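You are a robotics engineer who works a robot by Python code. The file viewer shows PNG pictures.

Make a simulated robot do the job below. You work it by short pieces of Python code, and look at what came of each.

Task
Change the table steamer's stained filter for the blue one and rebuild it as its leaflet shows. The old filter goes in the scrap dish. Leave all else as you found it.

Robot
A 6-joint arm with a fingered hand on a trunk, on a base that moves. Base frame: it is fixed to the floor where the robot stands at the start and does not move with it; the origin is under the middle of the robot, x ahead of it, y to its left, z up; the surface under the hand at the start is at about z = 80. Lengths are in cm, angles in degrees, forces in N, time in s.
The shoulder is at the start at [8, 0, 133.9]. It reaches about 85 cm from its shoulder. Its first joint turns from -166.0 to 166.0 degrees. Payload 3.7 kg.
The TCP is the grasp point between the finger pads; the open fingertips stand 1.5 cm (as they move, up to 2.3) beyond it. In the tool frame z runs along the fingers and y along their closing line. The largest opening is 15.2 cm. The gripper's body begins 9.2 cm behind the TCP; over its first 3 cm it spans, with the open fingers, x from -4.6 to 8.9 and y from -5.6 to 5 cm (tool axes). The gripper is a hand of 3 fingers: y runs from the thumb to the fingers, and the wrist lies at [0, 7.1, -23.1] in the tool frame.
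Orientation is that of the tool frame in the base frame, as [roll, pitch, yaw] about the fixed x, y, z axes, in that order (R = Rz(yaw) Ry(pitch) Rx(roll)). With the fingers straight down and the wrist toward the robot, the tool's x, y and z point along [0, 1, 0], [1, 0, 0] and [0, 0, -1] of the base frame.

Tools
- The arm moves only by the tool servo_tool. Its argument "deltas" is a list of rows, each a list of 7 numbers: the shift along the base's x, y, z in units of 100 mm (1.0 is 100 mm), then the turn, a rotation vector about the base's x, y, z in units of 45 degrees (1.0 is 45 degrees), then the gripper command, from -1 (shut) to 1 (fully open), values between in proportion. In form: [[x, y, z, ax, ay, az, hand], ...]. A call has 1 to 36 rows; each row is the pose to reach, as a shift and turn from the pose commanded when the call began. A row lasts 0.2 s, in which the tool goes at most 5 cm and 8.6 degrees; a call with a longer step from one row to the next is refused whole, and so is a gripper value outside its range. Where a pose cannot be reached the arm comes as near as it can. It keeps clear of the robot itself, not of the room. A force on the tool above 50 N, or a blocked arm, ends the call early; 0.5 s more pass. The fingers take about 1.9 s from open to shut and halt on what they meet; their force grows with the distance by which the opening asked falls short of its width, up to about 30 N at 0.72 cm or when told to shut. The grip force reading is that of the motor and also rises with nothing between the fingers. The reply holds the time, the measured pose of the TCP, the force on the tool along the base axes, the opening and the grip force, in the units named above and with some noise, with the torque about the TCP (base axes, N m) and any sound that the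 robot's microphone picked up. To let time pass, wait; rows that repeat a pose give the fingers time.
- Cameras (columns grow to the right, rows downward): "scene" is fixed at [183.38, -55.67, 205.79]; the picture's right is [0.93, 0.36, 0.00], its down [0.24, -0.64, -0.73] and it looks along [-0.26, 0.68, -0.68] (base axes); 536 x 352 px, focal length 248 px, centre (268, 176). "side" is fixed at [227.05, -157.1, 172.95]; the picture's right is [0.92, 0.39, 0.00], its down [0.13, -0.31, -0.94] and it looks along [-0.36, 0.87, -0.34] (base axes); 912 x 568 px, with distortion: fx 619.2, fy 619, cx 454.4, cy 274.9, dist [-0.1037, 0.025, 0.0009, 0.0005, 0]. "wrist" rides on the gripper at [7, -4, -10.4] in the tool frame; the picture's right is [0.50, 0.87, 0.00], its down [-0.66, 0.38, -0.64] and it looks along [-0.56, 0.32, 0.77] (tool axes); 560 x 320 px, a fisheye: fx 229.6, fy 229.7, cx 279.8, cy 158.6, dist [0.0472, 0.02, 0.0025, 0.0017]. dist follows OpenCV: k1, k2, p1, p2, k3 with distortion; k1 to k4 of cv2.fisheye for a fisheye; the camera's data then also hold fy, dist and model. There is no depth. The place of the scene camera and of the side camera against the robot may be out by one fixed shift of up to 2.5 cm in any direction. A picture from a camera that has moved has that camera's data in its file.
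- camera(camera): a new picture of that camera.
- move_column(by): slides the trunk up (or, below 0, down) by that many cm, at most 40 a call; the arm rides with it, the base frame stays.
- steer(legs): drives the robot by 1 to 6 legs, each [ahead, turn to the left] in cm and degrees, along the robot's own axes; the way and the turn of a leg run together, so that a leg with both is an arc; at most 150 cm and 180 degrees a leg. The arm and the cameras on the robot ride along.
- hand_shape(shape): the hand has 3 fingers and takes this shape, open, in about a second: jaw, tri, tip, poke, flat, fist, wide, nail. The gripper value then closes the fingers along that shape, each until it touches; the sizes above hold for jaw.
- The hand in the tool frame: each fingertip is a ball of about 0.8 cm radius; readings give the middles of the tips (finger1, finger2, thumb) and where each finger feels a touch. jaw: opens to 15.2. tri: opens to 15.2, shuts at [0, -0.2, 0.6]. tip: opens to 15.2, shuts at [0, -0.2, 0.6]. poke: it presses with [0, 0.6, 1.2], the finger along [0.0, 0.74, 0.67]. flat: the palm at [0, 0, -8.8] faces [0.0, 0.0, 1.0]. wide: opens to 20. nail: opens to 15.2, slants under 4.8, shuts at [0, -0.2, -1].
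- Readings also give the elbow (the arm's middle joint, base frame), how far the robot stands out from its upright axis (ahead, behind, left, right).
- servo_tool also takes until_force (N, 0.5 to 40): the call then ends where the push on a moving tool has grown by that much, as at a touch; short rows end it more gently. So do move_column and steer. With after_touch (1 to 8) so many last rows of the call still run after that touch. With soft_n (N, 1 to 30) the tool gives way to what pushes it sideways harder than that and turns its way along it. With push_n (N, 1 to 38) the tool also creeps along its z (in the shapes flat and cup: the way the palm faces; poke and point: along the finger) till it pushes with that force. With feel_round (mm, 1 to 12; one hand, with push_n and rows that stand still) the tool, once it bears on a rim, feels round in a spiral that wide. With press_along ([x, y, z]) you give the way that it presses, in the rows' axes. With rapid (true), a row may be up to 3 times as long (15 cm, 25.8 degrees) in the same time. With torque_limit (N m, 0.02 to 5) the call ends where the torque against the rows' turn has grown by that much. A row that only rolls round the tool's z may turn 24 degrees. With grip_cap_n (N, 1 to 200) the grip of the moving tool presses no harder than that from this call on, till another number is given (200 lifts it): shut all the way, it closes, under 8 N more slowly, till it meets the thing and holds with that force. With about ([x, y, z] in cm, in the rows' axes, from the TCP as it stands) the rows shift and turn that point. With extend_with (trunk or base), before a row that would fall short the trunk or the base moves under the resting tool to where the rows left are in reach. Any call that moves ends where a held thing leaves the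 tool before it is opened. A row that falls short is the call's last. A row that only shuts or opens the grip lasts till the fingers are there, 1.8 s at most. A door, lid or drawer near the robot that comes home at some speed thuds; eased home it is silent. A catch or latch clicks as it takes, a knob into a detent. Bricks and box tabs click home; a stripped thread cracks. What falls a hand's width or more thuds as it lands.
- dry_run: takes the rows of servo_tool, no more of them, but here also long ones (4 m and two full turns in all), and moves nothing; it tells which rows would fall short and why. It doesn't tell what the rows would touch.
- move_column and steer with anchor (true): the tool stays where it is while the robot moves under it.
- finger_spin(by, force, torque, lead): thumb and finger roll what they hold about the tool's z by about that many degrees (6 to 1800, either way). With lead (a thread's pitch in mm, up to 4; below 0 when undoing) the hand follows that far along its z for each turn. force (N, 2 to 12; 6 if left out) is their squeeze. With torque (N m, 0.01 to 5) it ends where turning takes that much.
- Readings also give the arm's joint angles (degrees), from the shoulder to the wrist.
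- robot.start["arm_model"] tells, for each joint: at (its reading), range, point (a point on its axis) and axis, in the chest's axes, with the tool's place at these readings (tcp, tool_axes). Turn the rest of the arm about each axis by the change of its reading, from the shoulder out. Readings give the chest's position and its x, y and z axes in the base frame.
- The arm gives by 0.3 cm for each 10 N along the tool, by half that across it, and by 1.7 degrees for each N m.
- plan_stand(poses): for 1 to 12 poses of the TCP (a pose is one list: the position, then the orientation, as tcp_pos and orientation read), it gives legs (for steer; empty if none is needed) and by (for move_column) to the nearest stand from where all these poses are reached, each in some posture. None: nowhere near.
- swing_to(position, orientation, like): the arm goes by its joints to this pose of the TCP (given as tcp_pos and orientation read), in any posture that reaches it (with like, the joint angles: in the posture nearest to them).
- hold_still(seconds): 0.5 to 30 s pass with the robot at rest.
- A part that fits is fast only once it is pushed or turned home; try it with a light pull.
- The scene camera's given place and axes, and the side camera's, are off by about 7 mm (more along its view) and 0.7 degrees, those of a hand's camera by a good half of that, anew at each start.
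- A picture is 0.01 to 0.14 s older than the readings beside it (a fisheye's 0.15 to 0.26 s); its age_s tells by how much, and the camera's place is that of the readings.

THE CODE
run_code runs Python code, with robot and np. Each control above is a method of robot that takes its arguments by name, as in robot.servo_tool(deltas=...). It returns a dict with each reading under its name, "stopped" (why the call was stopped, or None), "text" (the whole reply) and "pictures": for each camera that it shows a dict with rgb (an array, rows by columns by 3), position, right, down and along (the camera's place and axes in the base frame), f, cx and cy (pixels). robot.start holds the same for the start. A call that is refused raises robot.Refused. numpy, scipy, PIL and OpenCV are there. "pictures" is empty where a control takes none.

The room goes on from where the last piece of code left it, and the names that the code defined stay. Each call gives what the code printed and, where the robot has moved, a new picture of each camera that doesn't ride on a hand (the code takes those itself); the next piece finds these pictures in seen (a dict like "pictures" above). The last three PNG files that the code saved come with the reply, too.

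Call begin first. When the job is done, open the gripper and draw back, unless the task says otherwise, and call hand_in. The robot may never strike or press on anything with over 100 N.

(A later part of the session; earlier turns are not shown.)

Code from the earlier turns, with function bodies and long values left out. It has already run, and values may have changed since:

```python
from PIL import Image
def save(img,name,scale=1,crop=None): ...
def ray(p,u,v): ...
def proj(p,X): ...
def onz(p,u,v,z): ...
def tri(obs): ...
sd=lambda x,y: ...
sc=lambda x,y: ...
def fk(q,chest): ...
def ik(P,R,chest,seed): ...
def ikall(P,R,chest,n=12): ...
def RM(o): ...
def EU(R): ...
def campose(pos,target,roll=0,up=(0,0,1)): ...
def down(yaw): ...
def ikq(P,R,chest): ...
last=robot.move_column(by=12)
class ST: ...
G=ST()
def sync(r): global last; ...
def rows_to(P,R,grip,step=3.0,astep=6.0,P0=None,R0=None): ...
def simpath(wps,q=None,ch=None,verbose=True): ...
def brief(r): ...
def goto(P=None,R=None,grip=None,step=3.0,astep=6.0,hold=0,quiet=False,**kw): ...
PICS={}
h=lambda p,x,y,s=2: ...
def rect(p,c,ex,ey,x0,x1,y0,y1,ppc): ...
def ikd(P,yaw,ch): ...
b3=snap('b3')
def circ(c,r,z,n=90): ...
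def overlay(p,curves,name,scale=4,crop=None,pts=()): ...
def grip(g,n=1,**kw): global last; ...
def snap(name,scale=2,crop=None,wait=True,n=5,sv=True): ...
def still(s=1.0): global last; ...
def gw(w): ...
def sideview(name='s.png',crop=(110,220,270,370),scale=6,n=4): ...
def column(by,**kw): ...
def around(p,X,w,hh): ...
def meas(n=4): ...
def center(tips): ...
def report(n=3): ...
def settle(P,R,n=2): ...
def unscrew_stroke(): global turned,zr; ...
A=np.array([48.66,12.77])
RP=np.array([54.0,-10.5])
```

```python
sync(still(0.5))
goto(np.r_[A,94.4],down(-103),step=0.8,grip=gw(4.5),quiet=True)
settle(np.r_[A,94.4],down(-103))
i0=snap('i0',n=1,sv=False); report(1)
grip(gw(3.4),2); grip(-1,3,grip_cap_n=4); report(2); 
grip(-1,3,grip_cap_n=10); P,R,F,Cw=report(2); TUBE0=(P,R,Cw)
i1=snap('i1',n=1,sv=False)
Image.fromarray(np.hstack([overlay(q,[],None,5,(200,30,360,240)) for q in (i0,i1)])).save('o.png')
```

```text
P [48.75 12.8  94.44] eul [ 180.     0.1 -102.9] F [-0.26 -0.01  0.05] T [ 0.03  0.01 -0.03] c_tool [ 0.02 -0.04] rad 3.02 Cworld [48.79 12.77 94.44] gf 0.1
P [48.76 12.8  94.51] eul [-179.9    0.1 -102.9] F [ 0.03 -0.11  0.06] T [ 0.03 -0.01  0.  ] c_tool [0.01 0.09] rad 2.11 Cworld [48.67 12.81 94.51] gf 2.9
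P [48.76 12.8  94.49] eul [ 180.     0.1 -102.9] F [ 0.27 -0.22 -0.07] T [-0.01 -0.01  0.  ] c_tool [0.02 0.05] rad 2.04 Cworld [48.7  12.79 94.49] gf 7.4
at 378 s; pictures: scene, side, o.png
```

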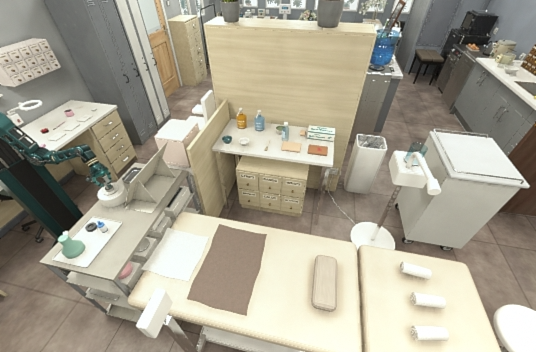

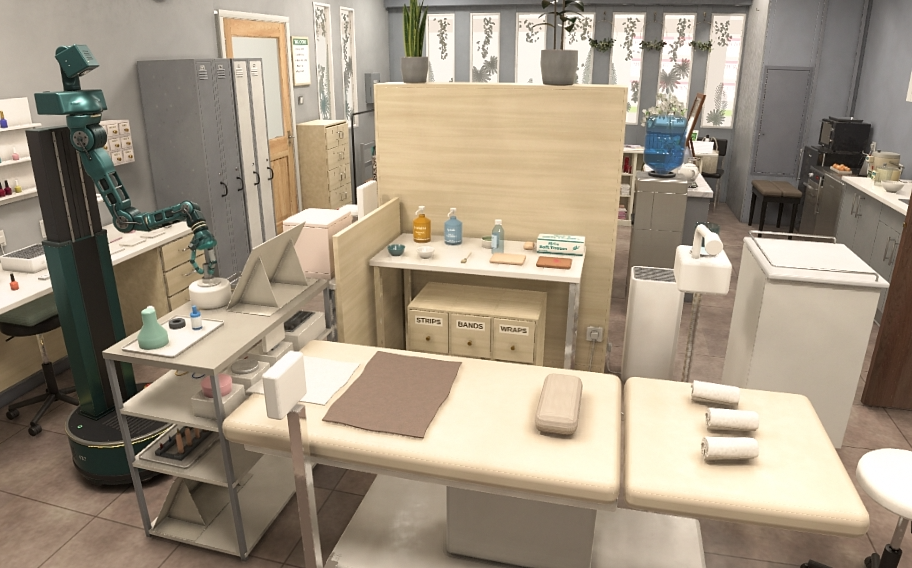

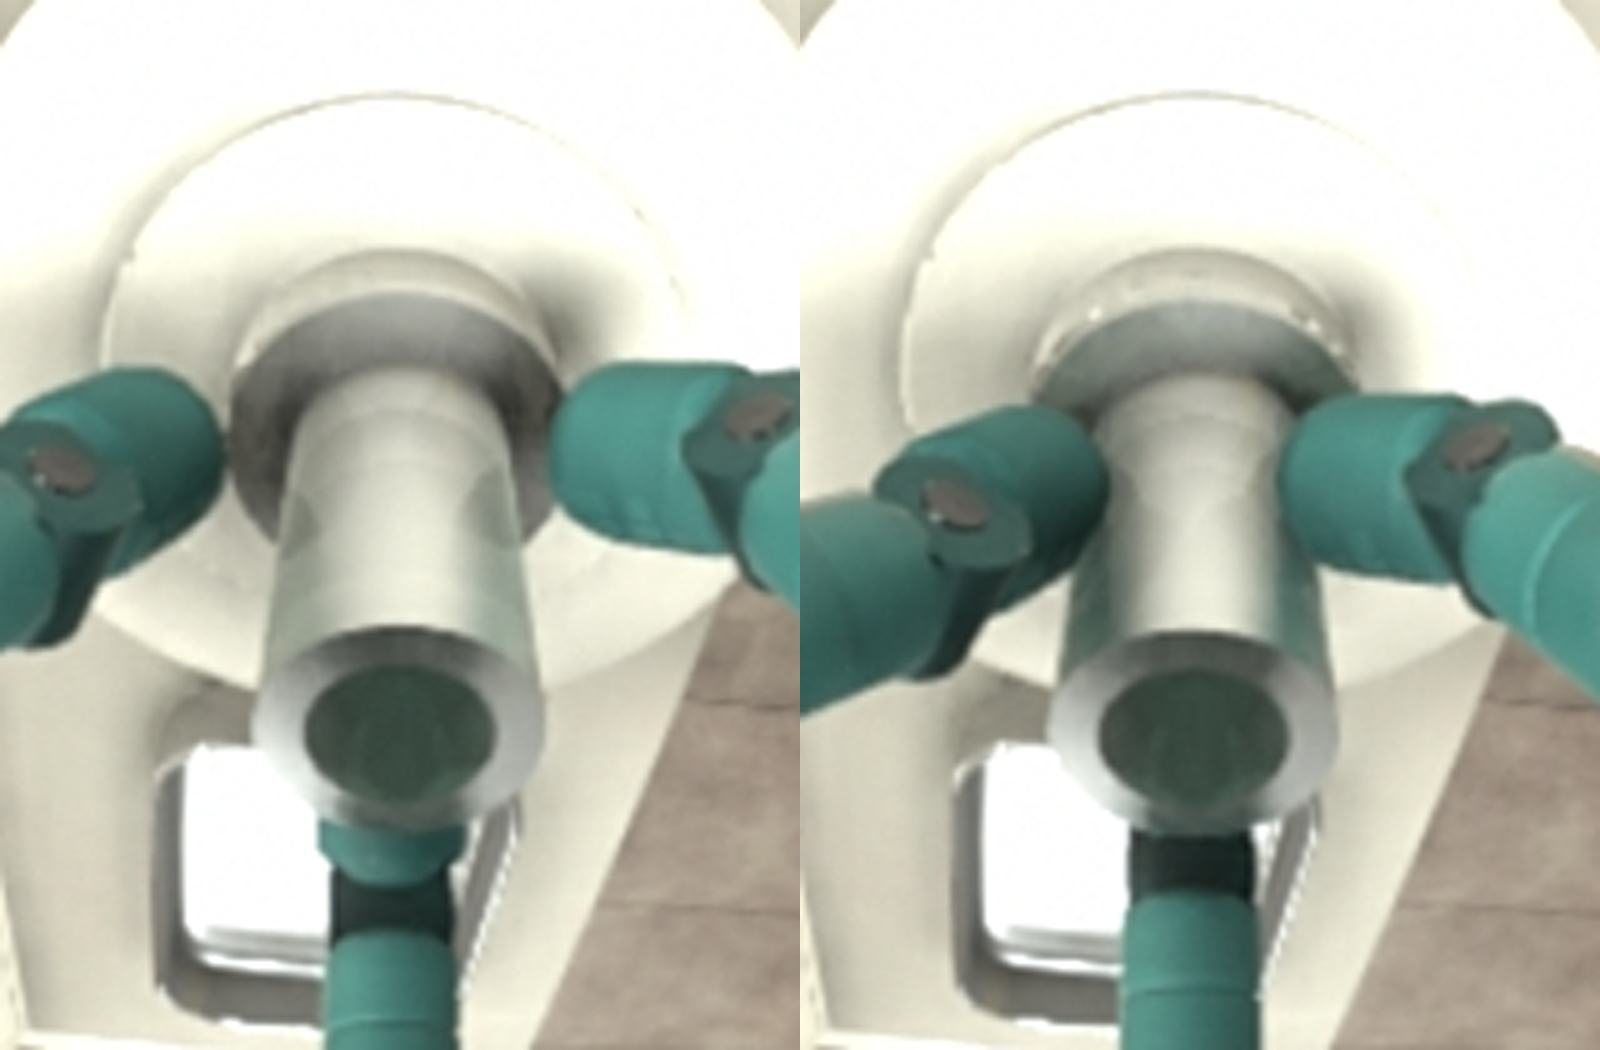

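```python
sync(still(0.5))
r=goto(G.P+[0,0,1.5],step=0.15,until_force=5); report(1); i2=snap('i2',n=1,sv=False)
if not r['stopped']:
    r=goto(G.P+[0,0,5],step=0.4,until_force=4); report(1)
i3=snap('i3',n=1,sv=False)
Image.fromarray(np.hstack([overlay(q,[],None,5,(200,30,360,240)) for q in (i2,i3)])).save('o.png'); sideview(crop=(160,230,250,320),scale=9);
```

```text
t 381.1 pos [48.62, 12.76, 96.0] ori [-179.9, 0.2, -102.9] F [0.0, -0.2, -0.8] T [0.02, 0.02, 0.02] w 2.44 gf 9.3 q [-23.0, 12.4, 0.0, 96.5, -22.8, -75.9, -145.0]  
   >> touch: [[1.29, 0.82, 0.54], [-1.17, 0.75, 0.52], [-0.03, -1.41, 0.58]]
   >> joints allow a turn about the tool's z of: [80.0, -20.0]
P [48.61 12.76 95.97] eul [ 180.     0.1 -102.9] F [-0.14 -0.11 -1.01] T [ 0.01  0.02 -0.03] c_tool [-0.02  0.06] rad 2.02 Cworld [48.55 12.79 95.97] gf 10.6
t 385.1 pos [48.82, 12.77, 101.0] ori [-179.9, 0.1, -102.9] F [-0.2, 0.5, -2.5] T [-0.01, 0.01, 0.02] w 2.44 gf 10.0 q [-22.9, 15.0, 0.0, 104.2, -22.1, -85.3, -149.1]  
   >> touch: [[1.31, 0.82, 0.59], [-1.19, 0.66, 0.55], [0.09, -1.46, 0.59]]
   >> joints allow a turn about the tool's z of: [60.0, -20.0]
P [ 48.81  12.76 100.96] eul [ 180.     0.1 -102.9] F [-0.04  0.26 -0.96] T [0.02 0.   0.01] c_tool [-0.02  0.06] rad 2.02 Cworld [ 48.75  12.79 100.96] gf 10.5
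at 386 s; pictures: scene, side, o.png, s.png
```

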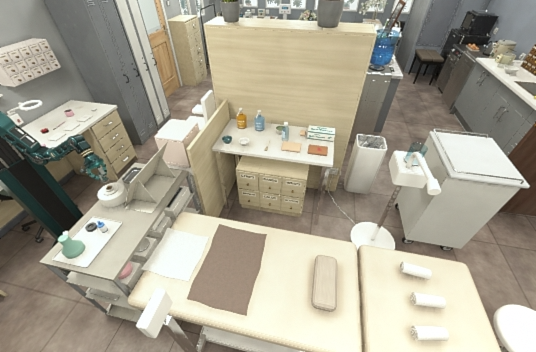

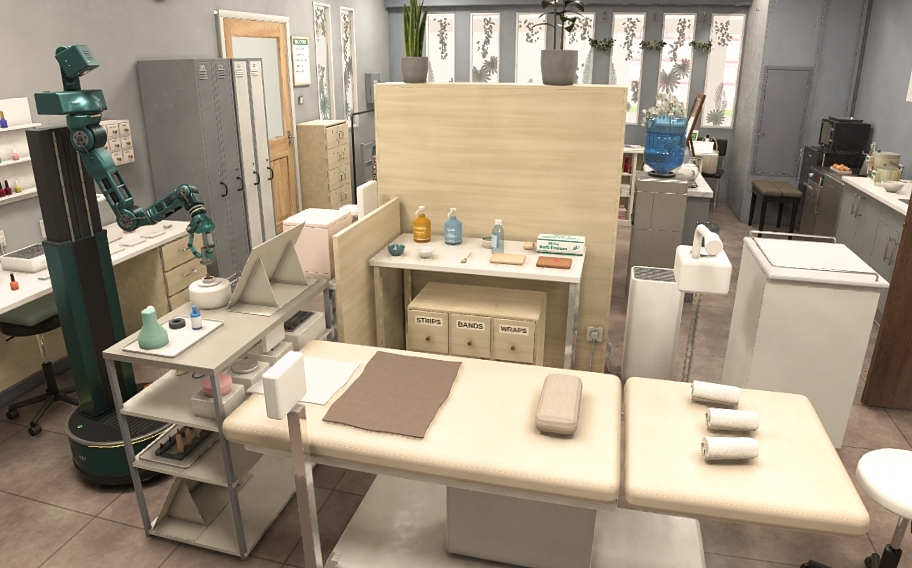

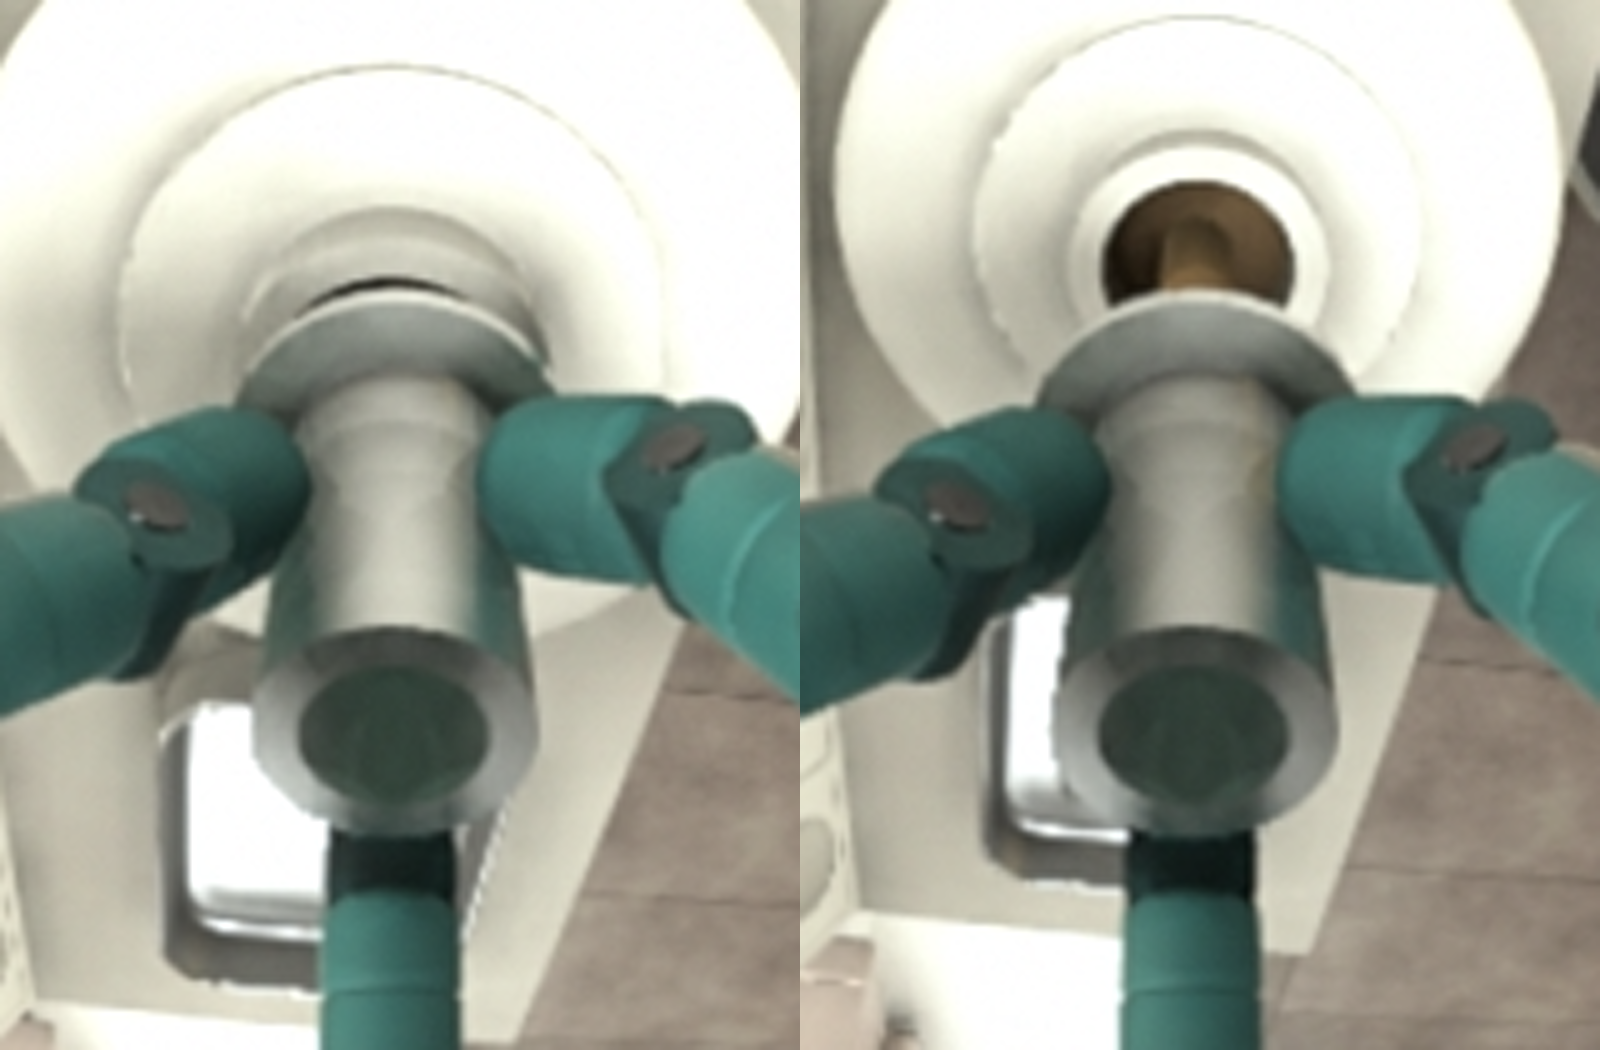

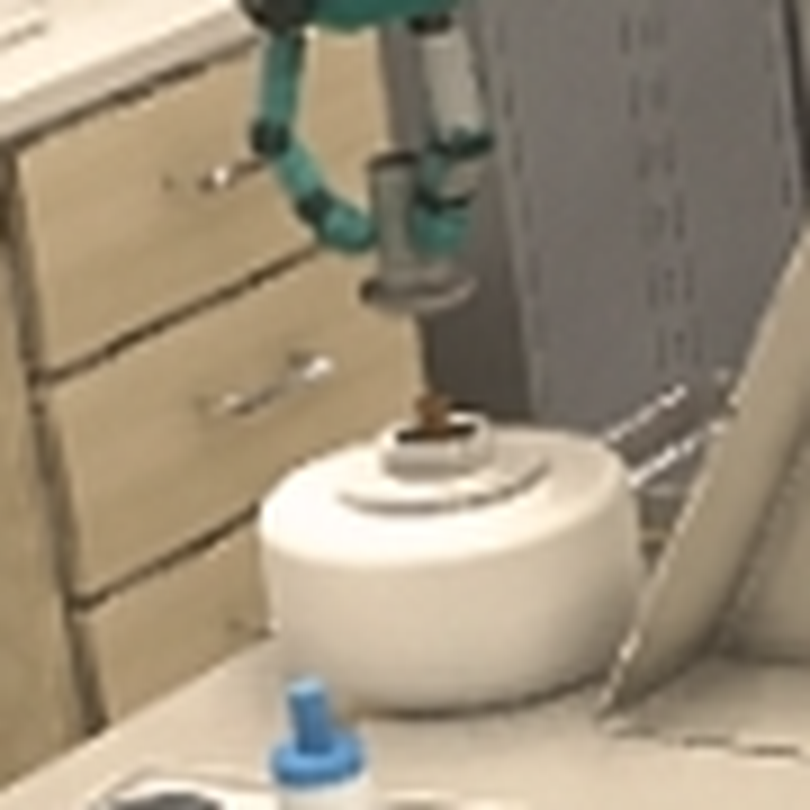

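```python
TP=np.array([65.0,-17.3])
sync(still(0.5))
goto([54,-5,104],down(-120),step=2.5,astep=4,quiet=True)
brief(column(-3)); 
goto([60,-14,104],down(-128),step=2.5,astep=4,quiet=True)
brief(column(-6))
goto([62,-16,104],down(-128),step=2.5,astep=4,quiet=True)
brief(column(-5)); sync(still(0.5))
simpath([(np.r_[TP,97],down(-128)),(np.r_[TP,84],down(-128))])
goto(np.r_[TP,97],down(-128),step=2,quiet=True); snap('j0',n=1)
```

```text
t 390.0 pos [53.94, -4.92, 101.1] ori [-180.0, 0.2, -120.0] F [-0.5, 0.6, -1.0] T [0.03, -0.02, 0.01] w 2.43 gf 9.7 q [2.1, 21.3, 0.0, 100.4, -17.5, -85.4, -156.4]  
   >> touch: [[1.29, 0.88, 0.61], [-1.32, 0.75, 0.63], [-0.06, -1.37, 0.63]]
t 393.0 pos [59.93, -14.05, 98.1] ori [179.9, 0.1, -127.9] F [-0.8, 0.4, -2.3] T [0.01, -0.02, -0.01] w 2.4 gf 10.2 q [11.9, 35.1, 0.0, 83.2, -16.4, -81.5, -157.0]  
   >> touch: [[1.28, 0.61, 0.59], [-1.33, 0.67, 0.59], [0.0, -1.39, 0.59]]
t 395.3 pos [61.99, -16.16, 99.08] ori [179.9, 0.2, -127.9] F [-0.2, 0.9, -1.7] T [-0.01, -0.03, 0.01] w 2.43 gf 10.2 q [13.8, 43.5, 0.0, 80.5, -15.1, -86.6, -160.1]  
   >> touch: [[1.33, 0.75, 0.63], [-1.3, 0.78, 0.62], [-0.04, -1.41, 0.51]]
  to [ 65.  -17.3  97. ] err 0.00 jump 8 [  13.99   48.09    0.     65.73  -15.57  -76.85 -157.53]
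  to [ 65.  -17.3  84. ] err 0.00 jump 8 [  13.99   46.41    0.     40.69  -19.57  -51.31 -148.63]
at 397 s; pictures: scene, side, j0.png
```

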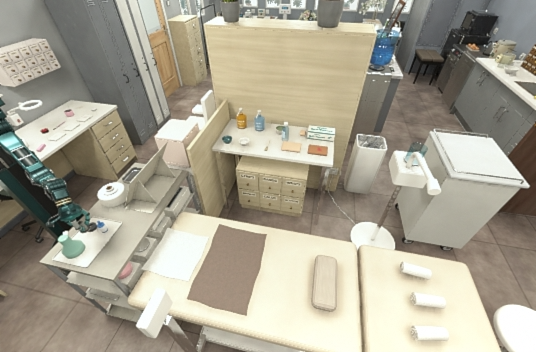

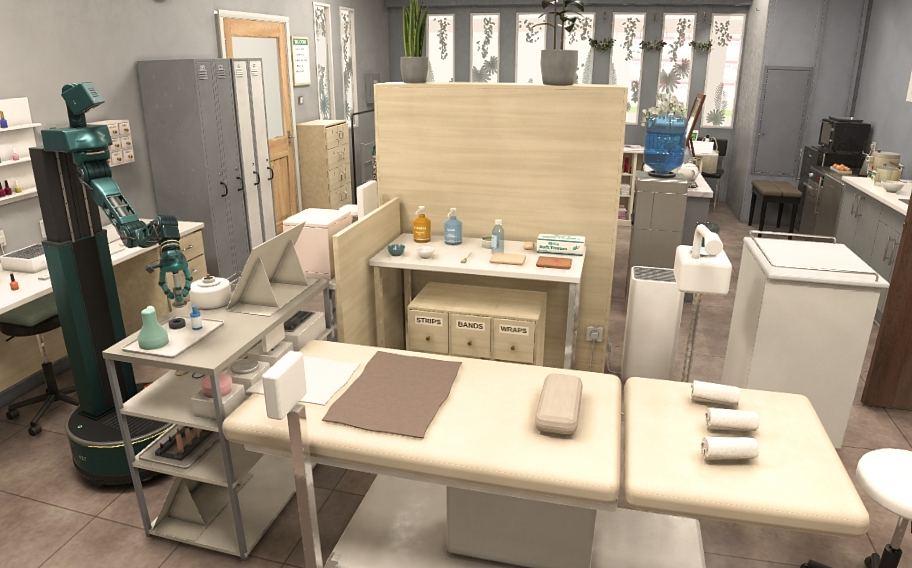

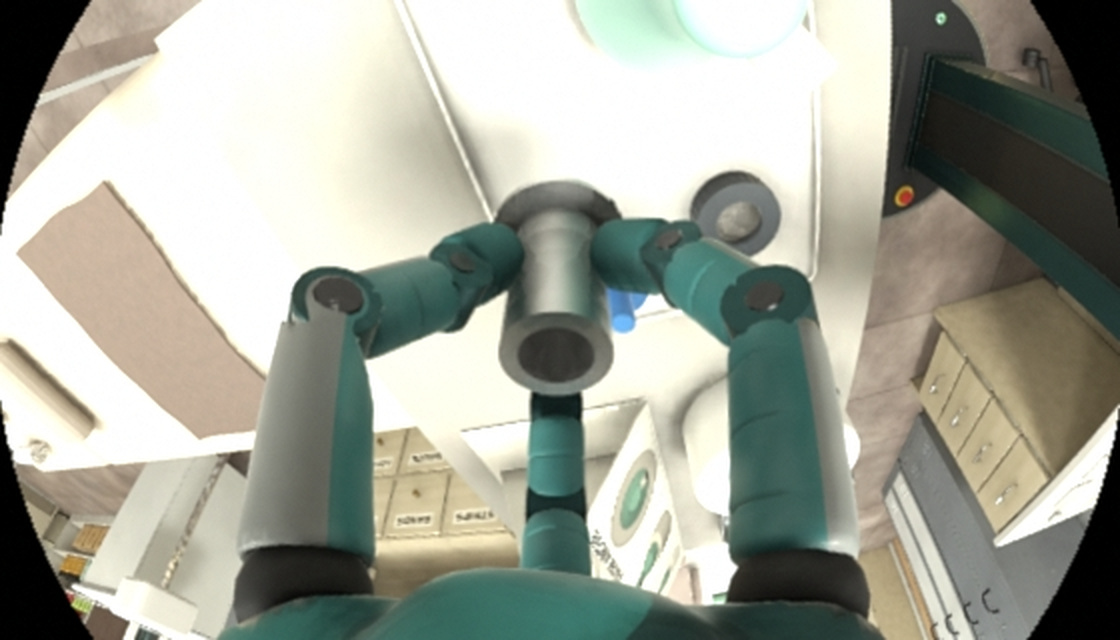

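```python
r=goto(np.r_[TP,86.5],step=0.5,until_force=3); snap('j1',n=1)
if not r['stopped']:
    sync(still(0.5)); r=goto(np.r_[TP,83.2],step=0.12,until_force=2.5); report(2); snap('j2',n=1)
```

```text
t 401.9 pos [64.94, -17.37, 86.4] ori [179.9, 0.1, -127.9] F [0.0, -0.8, -1.4] T [0.03, 0.02, -0.03] w 2.42 gf 10.1 q [14.3, 44.7, 0.0, 49.8, -17.5, -58.1, -152.0]  
   >> touch: [[1.34, 0.73, 0.67], [-1.29, 0.7, 0.58], [-0.04, -1.45, 0.58]]
   >> joints allow a turn about the tool's z of: [30.0, -10.0]
t 407.4 pos [64.93, -17.19, 84.63] ori [180.0, 0.1, -127.9] F [-0.2, 0.4, 0.4] T [-0.03, 0.0, 0.05] w 2.42 gf 9.7 q [14.1, 45.4, 0.0, 44.3, -18.7, -53.6, -149.9] STOP stopped in row 20: the force on the tool changed by as much as was asked; the commanded pose now lies on the row's line, as far along as the tool got
   >> touch: [[1.28, 0.73, 0.65], [-1.27, 0.68, 0.61], [-0.01, -1.39, 0.61]]
   >> joints allow a turn about the tool's z of: [30.0, -10.0]
   >> stopped in row 20: the force on the tool changed by as much as was asked; the commanded pose now lies on the row's line, as far along as the tool got
   off target by 1.44
P [ 64.94 -17.2   84.63] eul [ 180.     0.1 -127.9] F [-0.08  0.3   0.7 ] T [-0.03  0.01 -0.01] c_tool [0.02 0.04] rad 2.00 Cworld [ 64.9  -17.19  84.63] gf 9.5
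at 409 s; pictures: scene, side, j1.png, j2.png
```

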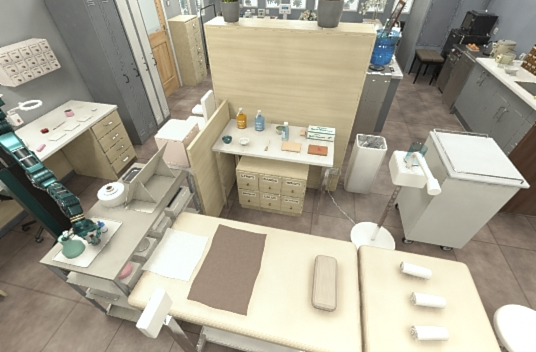

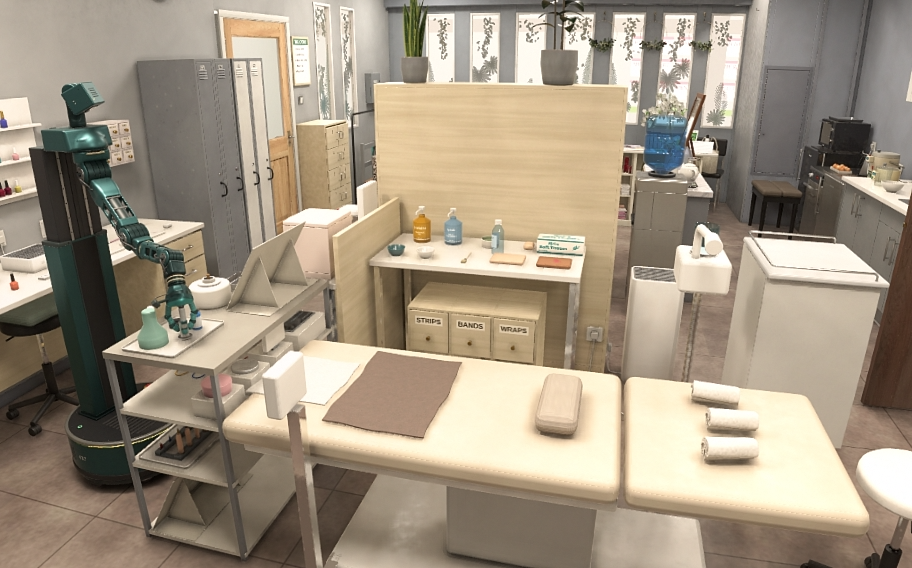

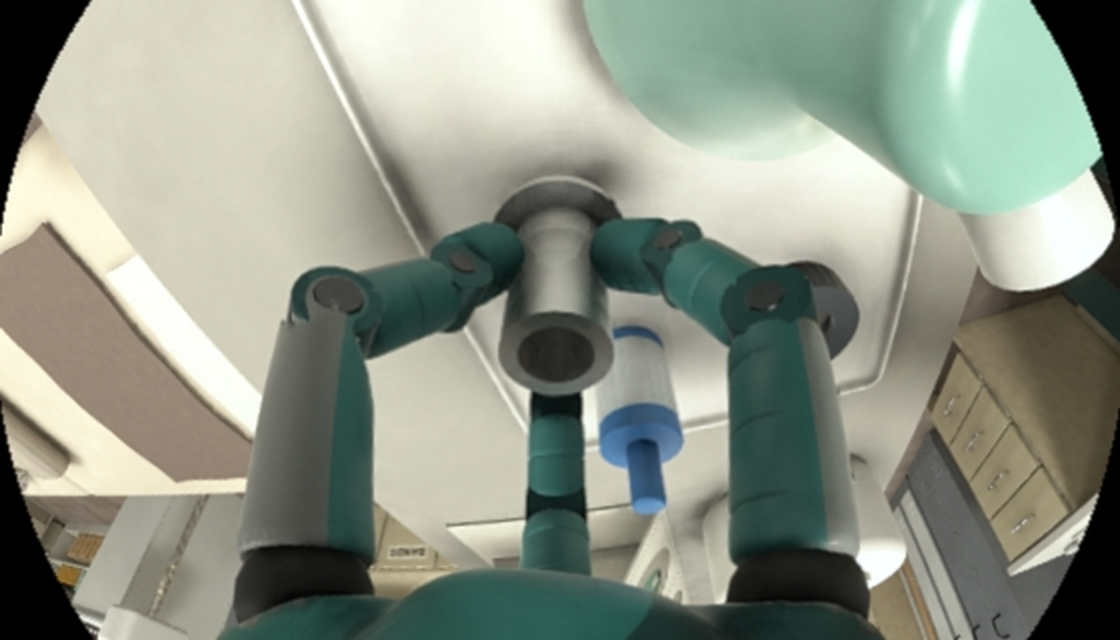

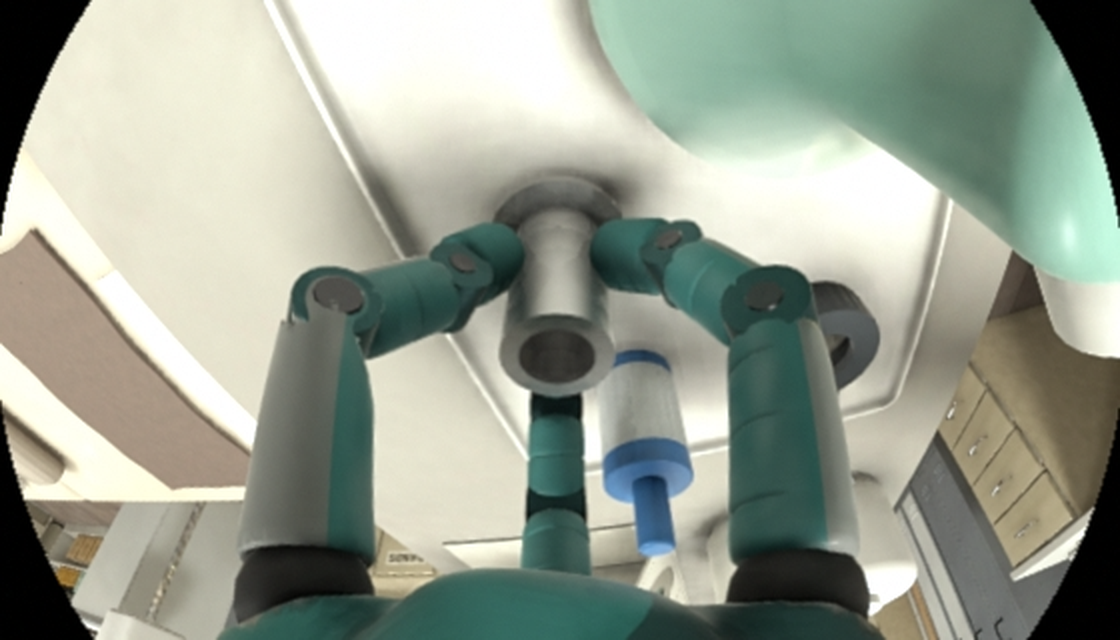

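```python
TUBE1=(np.array([64.92,-17.2,84.63]),down(-128))
grip(gw(3.1),2); grip(gw(4.0),2); brief(last); j3=snap('j3',n=1,sv=False)
goto(G.P+[0,0,4],step=0.6,quiet=True); goto(G.P+[0,0,7],step=2,quiet=True); j4=snap('j4',n=1)
column(6); sync(still(0.5))
goto([54,-3,101],down(-120),quiet=True); column(7); sync(still(0.5))
goto([50,6,98],down(-110),grip=gw(9),quiet=True); k1=snap('k1',n=1,sv=False)
goto(np.r_[A,97],down(-103),quiet=True); k2=snap('k2',n=1,sv=False)
goto([46,27,100],down(-90)); k3=snap('k3',n=1)
cs=[circ(A,0.6,91.8,40),circ(A,1.65,89.3,60),circ(A,1.75,90.1,60),circ(A,2.3,90.1,60),circ(A,2.3,88.7,60)]
Image.fromarray(np.hstack([overlay(q,cs,None,10,around(q,np.r_[A,90],70,80)) for q in (k1,k2)])).save('o.png')
```

```text
t 411.1 pos [64.94, -17.2, 84.6] ori [179.9, 0.2, -127.9] F [0.7, -0.2, -0.8] T [-0.03, 0.04, -0.01] w 3.87 gf 0.0 q [14.1, 45.4, 0.0, 44.2, -18.7, -53.5, -149.9]  
   >> mean force: [-0.32, 0.1, 0.03]
   >> joints allow a turn about the tool's z of: [30.0, -10.0]
t 425.5 pos [46.03, 27.28, 100.12] ori [179.8, -0.2, -90.1] F [-0.1, -0.2, -0.1] T [0.02, -0.02, 0.03] w 8.97 gf 0.0 q [-41.2, 22.1, 0.0, 92.9, -25.3, -83.7, -143.1]  
   >> joints allow a turn about the tool's z of: [60.0, -20.0]
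at 426 s; pictures: scene, side, j4.png, k3.png, o.png
```

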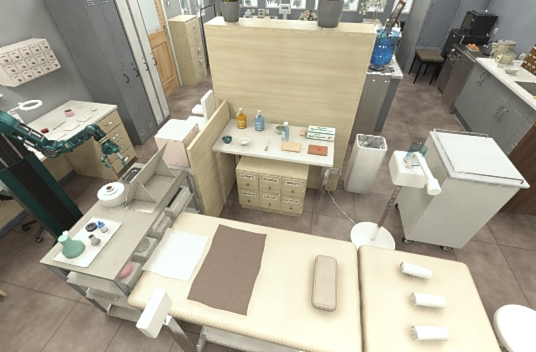

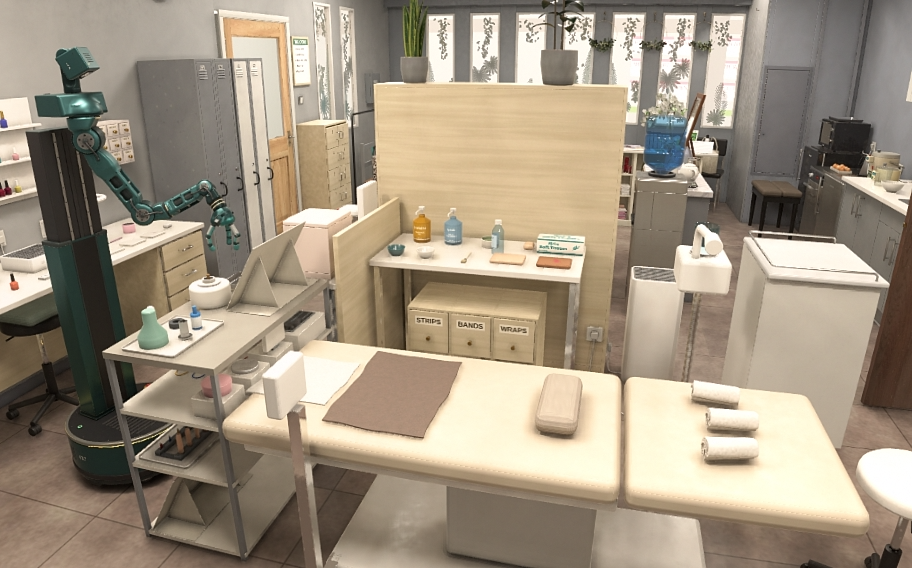

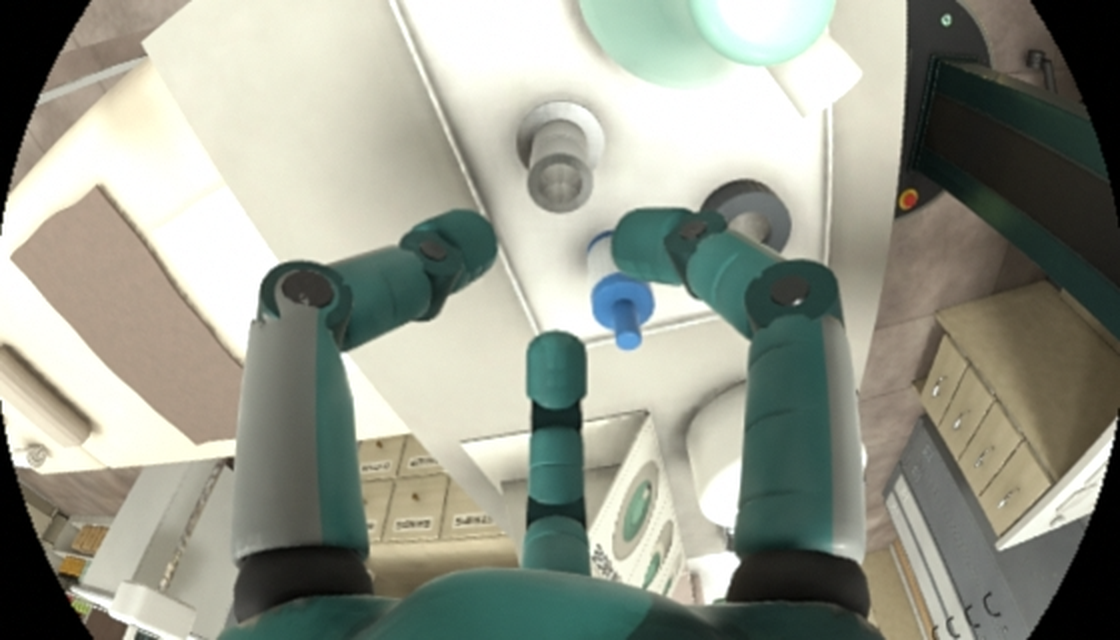

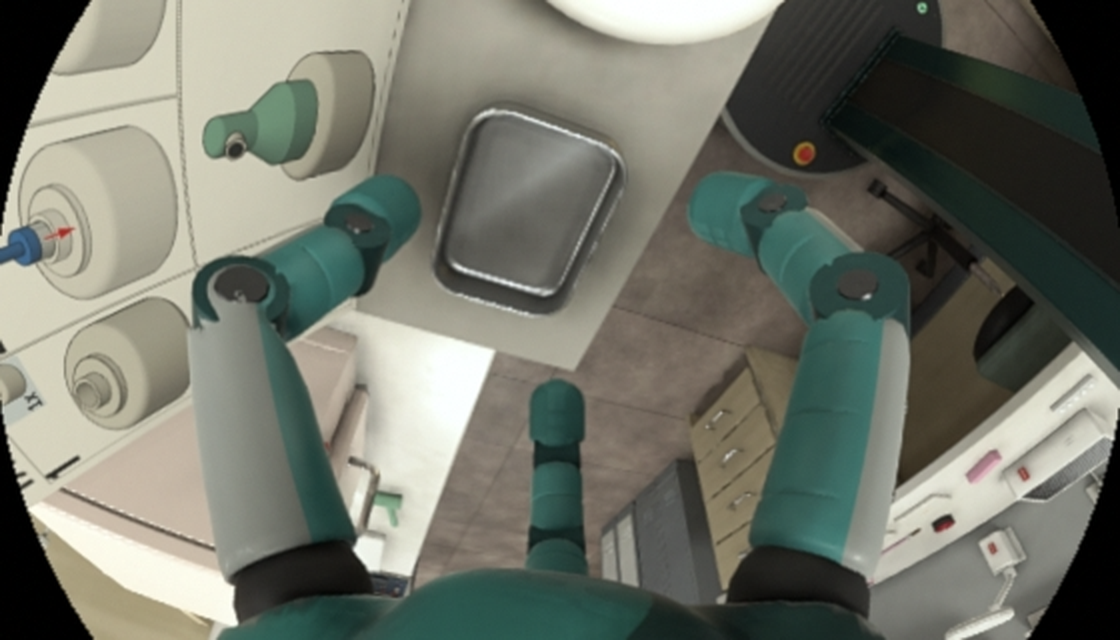

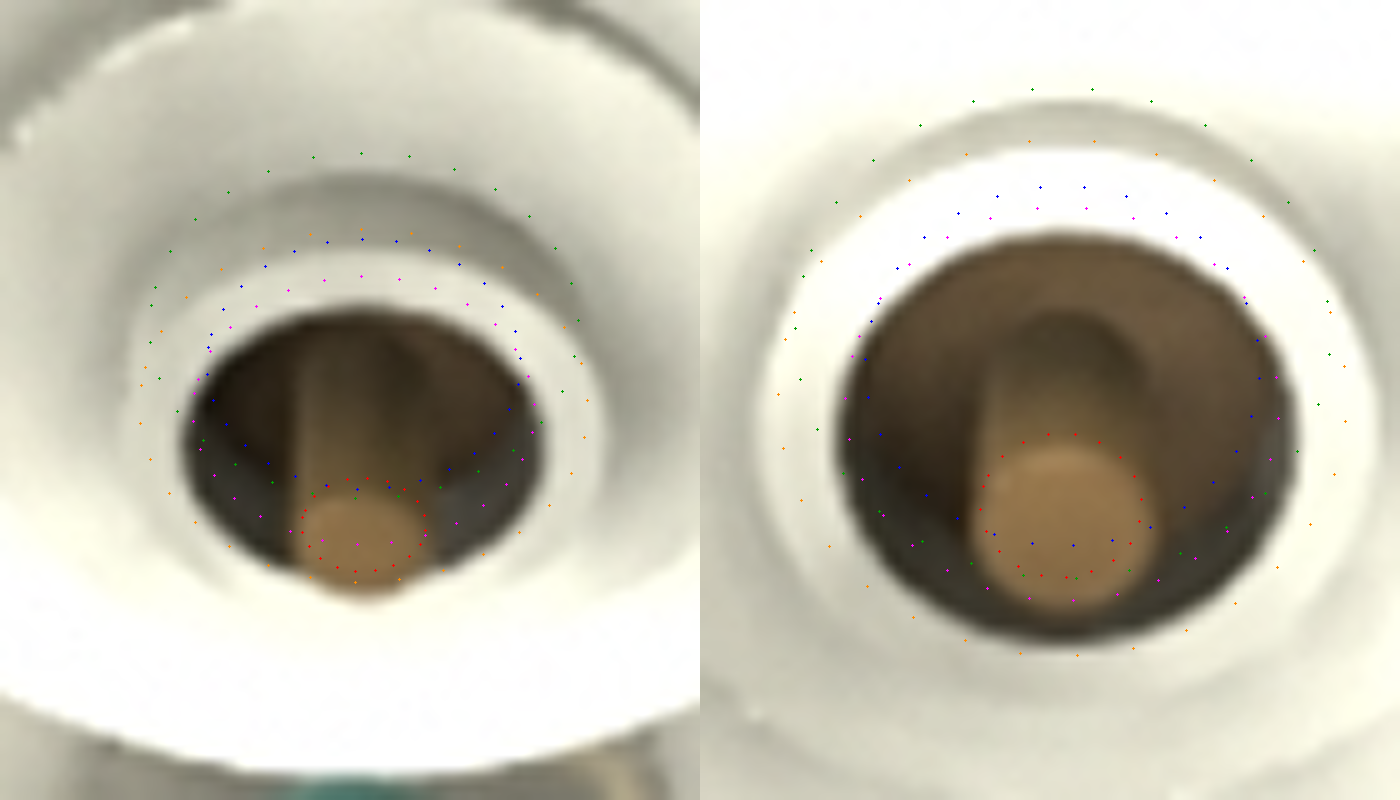

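```python
for n,a,b in [('c1',(484,112),(464,100)),('c2',(624,160),(461,219)),('c3',(556,311),(299,203)),('c4',(435,278),(302,96))]:
    print(n,tri([h(k3,*a),h(b3,*b)]))
goto(np.r_[A,98],down(-103),grip=gw(2.8),quiet=True); sync(still(0.5))
goto(np.r_[A,93],down(-103),step=1,quiet=True); settle(np.r_[A,93],down(-103))
r=goto(np.r_[A,91.3],step=0.08,until_force=2); report(1)
snap('l0',5,(200,60,360,220),n=1)
```

```text
c1 (array([50.51, 29.29, 79.36]), [0.4, 0.4])
c2 (array([41.68, 26.6 , 83.26]), [0.42, 0.42])
c3 (array([37.62, 42.  , 80.25]), [0.31, 0.31])
c4 (array([48.42, 41.85, 82.24]), [0.17, 0.17])
t 433.8 pos [48.67, 12.88, 92.22] ori [179.9, -0.2, -103.2] F [-0.2, -0.7, 0.0] T [-0.02, 0.04, -0.02] w 2.89 gf 0.0 q [-23.2, 11.9, 0.0, 91.0, -24.0, -70.7, -142.3] STOP stopped in row 11: the force on the tool changed by as much as was asked; the commanded pose now lies on the row's line, as far along as the tool got
   >> touch: [[1.86, 1.03, 1.58], -, -]
   >> joints allow a turn about the tool's z of: [90.0, -20.0]
   >> stopped in row 11: the force on the tool changed by as much as was asked; the commanded pose now lies on the row's line, as far along as the tool got
P [48.68 12.89 92.22] eul [ 179.9   -0.2 -103.2] F [-0.15  0.03  0.49] T [ 0.02  0.   -0.01] c_tool [0.03 0.07] rad 2.18 Cworld [48.6  12.87 92.22] gf 0.0
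at 435 s; pictures: scene, side, l0.png
```

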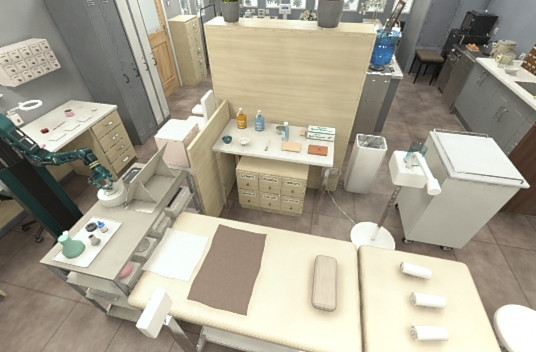

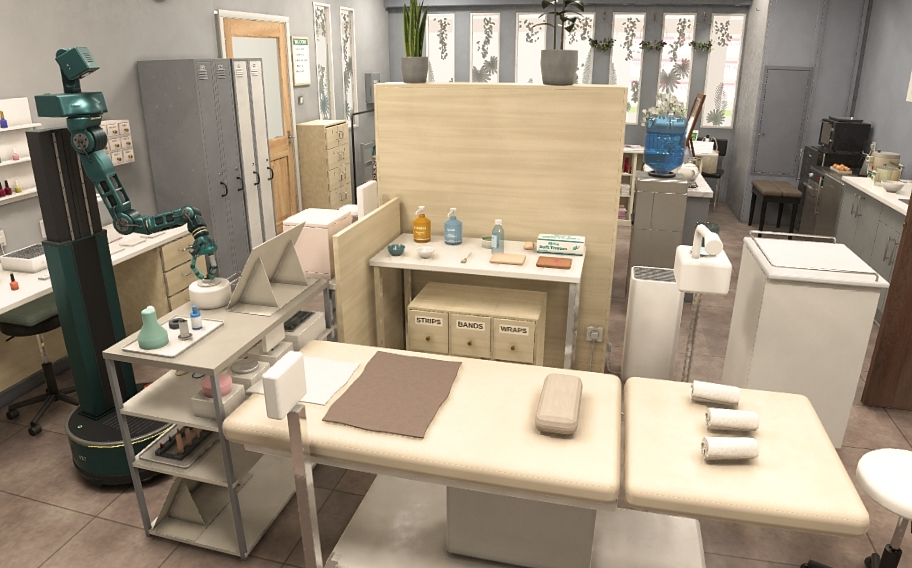

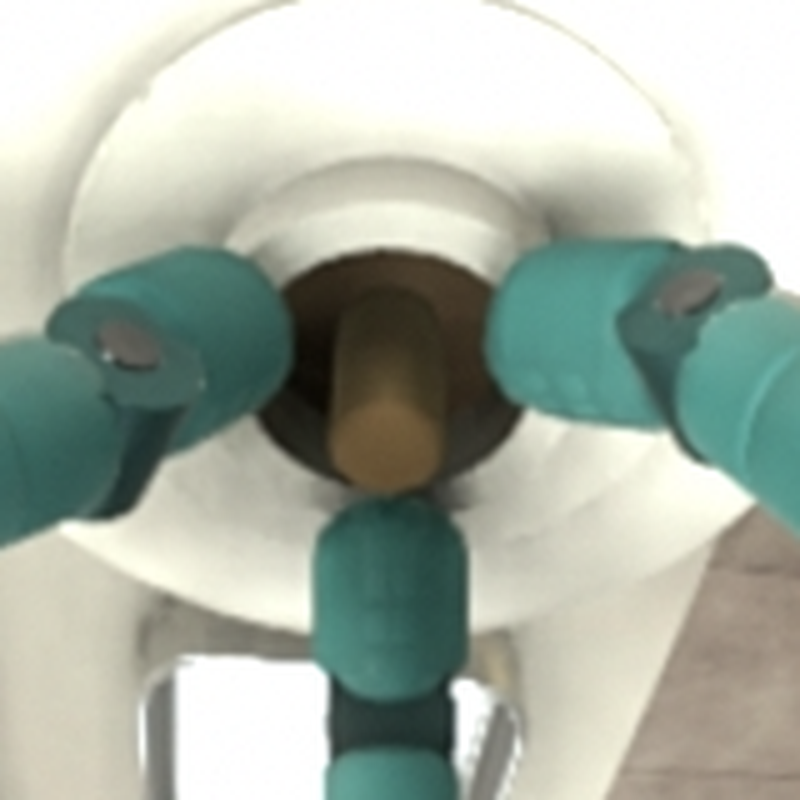

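```python
goto(G.P+[0,0,0.07],quiet=True,hold=1)
grip(gw(2.0),2); grip(-1,3,grip_cap_n=4); report(1); brief(last)
grip(-1,3,grip_cap_n=10); P,R,F,Cw=report(2); brief(last); OLD0=(P,R,Cw)
l1=snap('l1',n=1,sv=False); sync(last)
r=goto(G.P+[0,0,1.5],step=0.12,until_force=6); report(1)
l2=snap('l2',n=1,sv=False)
Image.fromarray(np.hstack([overlay(q,[],None,5,(200,50,360,220)) for q in (l1,l2)])).save('o.png')
```

```text
P [48.63 12.68 92.43] eul [ 179.9   -0.2 -103.2] F [ 0.37 -0.03 -0.42] T [ 0.   -0.03  0.  ] c_tool [-0.04  0.04] rad 1.37 Cworld [48.6  12.73 92.43] gf 3.2
t 438.5 pos [48.63, 12.68, 92.43] ori [179.9, -0.2, -103.2] F [-0.5, -0.9, 0.0] T [0.0, -0.03, 0.0] w 1.06 gf 3.2 q [-23.0, 11.9, 0.0, 91.1, -23.8, -70.7, -142.5]  
   >> mean force: [0.37, -0.03, -0.42]
   >> touch: [[0.58, 0.44, 0.63], [-0.67, 0.48, 0.6], [0.01, -0.56, 0.56]]
P [48.63 12.68 92.43] eul [ 179.9   -0.2 -103.2] F [0.12 0.52 0.18] T [0.01 0.01 0.01] c_tool [-0.11  0.09] rad 1.29 Cworld [48.57 12.81 92.43] gf 8.9
t 440.2 pos [48.63, 12.68, 92.43] ori [179.9, -0.2, -103.2] F [0.1, 0.1, 0.3] T [0.01, -0.01, 0.01] w 1.05 gf 8.9 q [-23.0, 11.9, 0.0, 91.1, -23.8, -70.7, -142.5]  
   >> mean force: [0.46, 0.62, 0.2]
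   >> touch: [[0.62, 0.45, 0.59], [-0.67, 0.44, 0.6], [0.09, -0.56, 0.6]]
t 443.8 pos [48.74, 12.8, 93.87] ori [179.9, -0.2, -103.2] F [0.2, 0.1, -0.1] T [-0.02, -0.02, 0.01] w 1.05 gf 10.3 q [-23.1, 12.4, 0.0, 93.8, -23.5, -73.6, -143.7]  
   >> touch: [[0.63, 0.41, 0.64], [-0.7, 0.4, 0.51], [-0.01, -0.58, 0.59]]
   >> joints allow a turn about the tool's z of: [80.0, -20.0]
P [48.75 12.8  93.88] eul [ 179.9   -0.2 -103.2] F [-0.11 -0.06 -0.68] T [-0.01  0.01 -0.05] c_tool [-0.06  0.1 ] rad 1.29 Cworld [48.67 12.88 93.88] gf 10.5
at 445 s; pictures: scene, side, o.png
```

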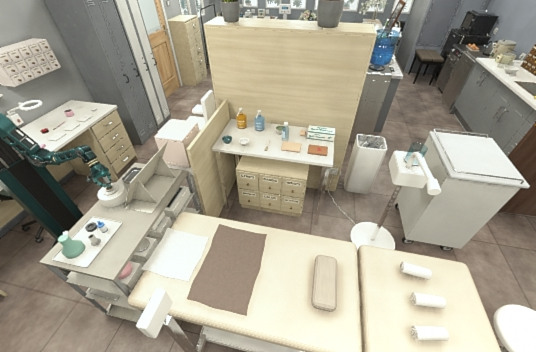

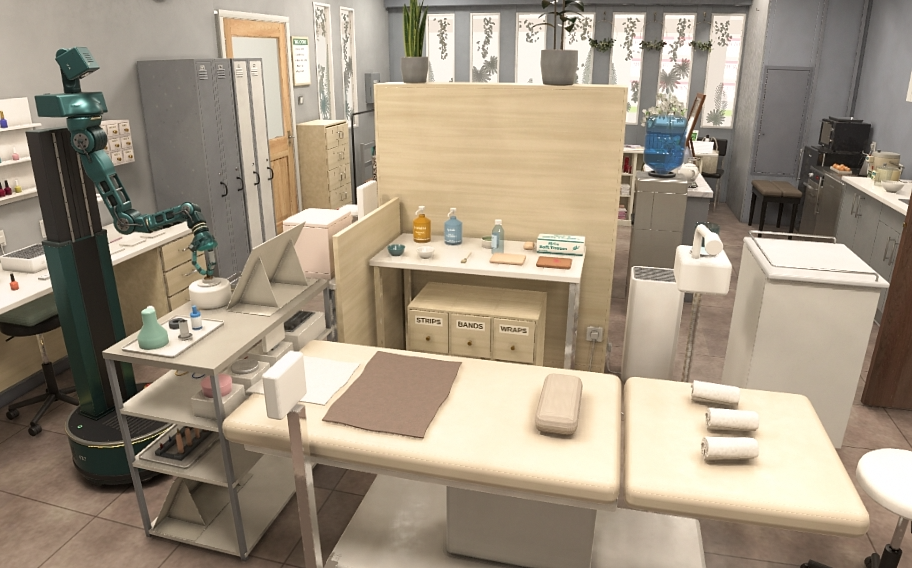

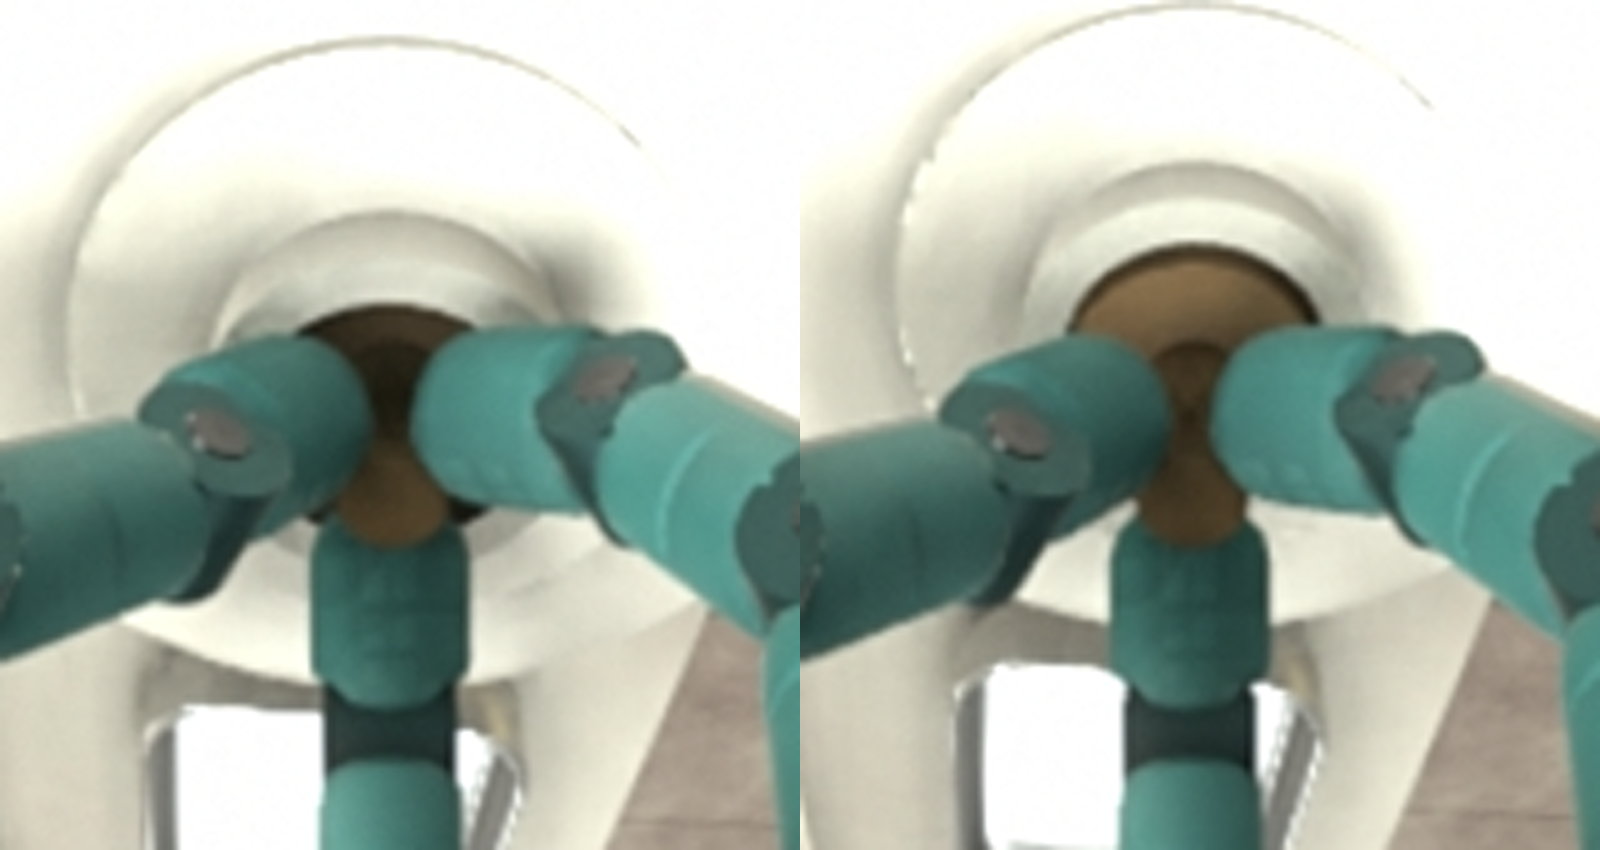

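```python
ims=[]
for z in [97,99.3,103]:
    r=goto(np.r_[G.P[:2],z],step=0.3,until_force=4,quiet=True); print(r['stopped']); report(1)
    q=snap('t',n=1,wait=False,sv=False); PICS['oldup%.0f'%z]=q; ims.append(overlay(q,[],None,5,(220,30,340,200)))
    if r['stopped']: break
Image.fromarray(np.hstack(ims)).save('o.png'); sideview(crop=(160,230,250,320),scale=9);
```

```text
None
P [48.68 12.59 96.87] eul [ 179.9   -0.2 -103.2] F [-0.08  0.03 -0.47] T [ 0.   -0.01  0.  ] c_tool [-0.06  0.1 ] rad 1.29 Cworld [48.6  12.67 96.87] gf 9.6
None
P [48.79 12.64 99.28] eul [ 179.9   -0.2 -103.2] F [ 0.03 -0.22  0.02] T [0.03 0.   0.02] c_tool [-0.06  0.1 ] rad 1.29 Cworld [48.71 12.72 99.28] gf 9.7
None
P [ 48.75  12.84 102.94] eul [ 179.9   -0.2 -103.2] F [ 0.01  0.01 -0.96] T [ 0.01 -0.01 -0.01] c_tool [-0.06  0.1 ] rad 1.29 Cworld [ 48.67  12.92 102.94] gf 10.3
at 454 s; pictures: scene, side, o.png, s.png
```

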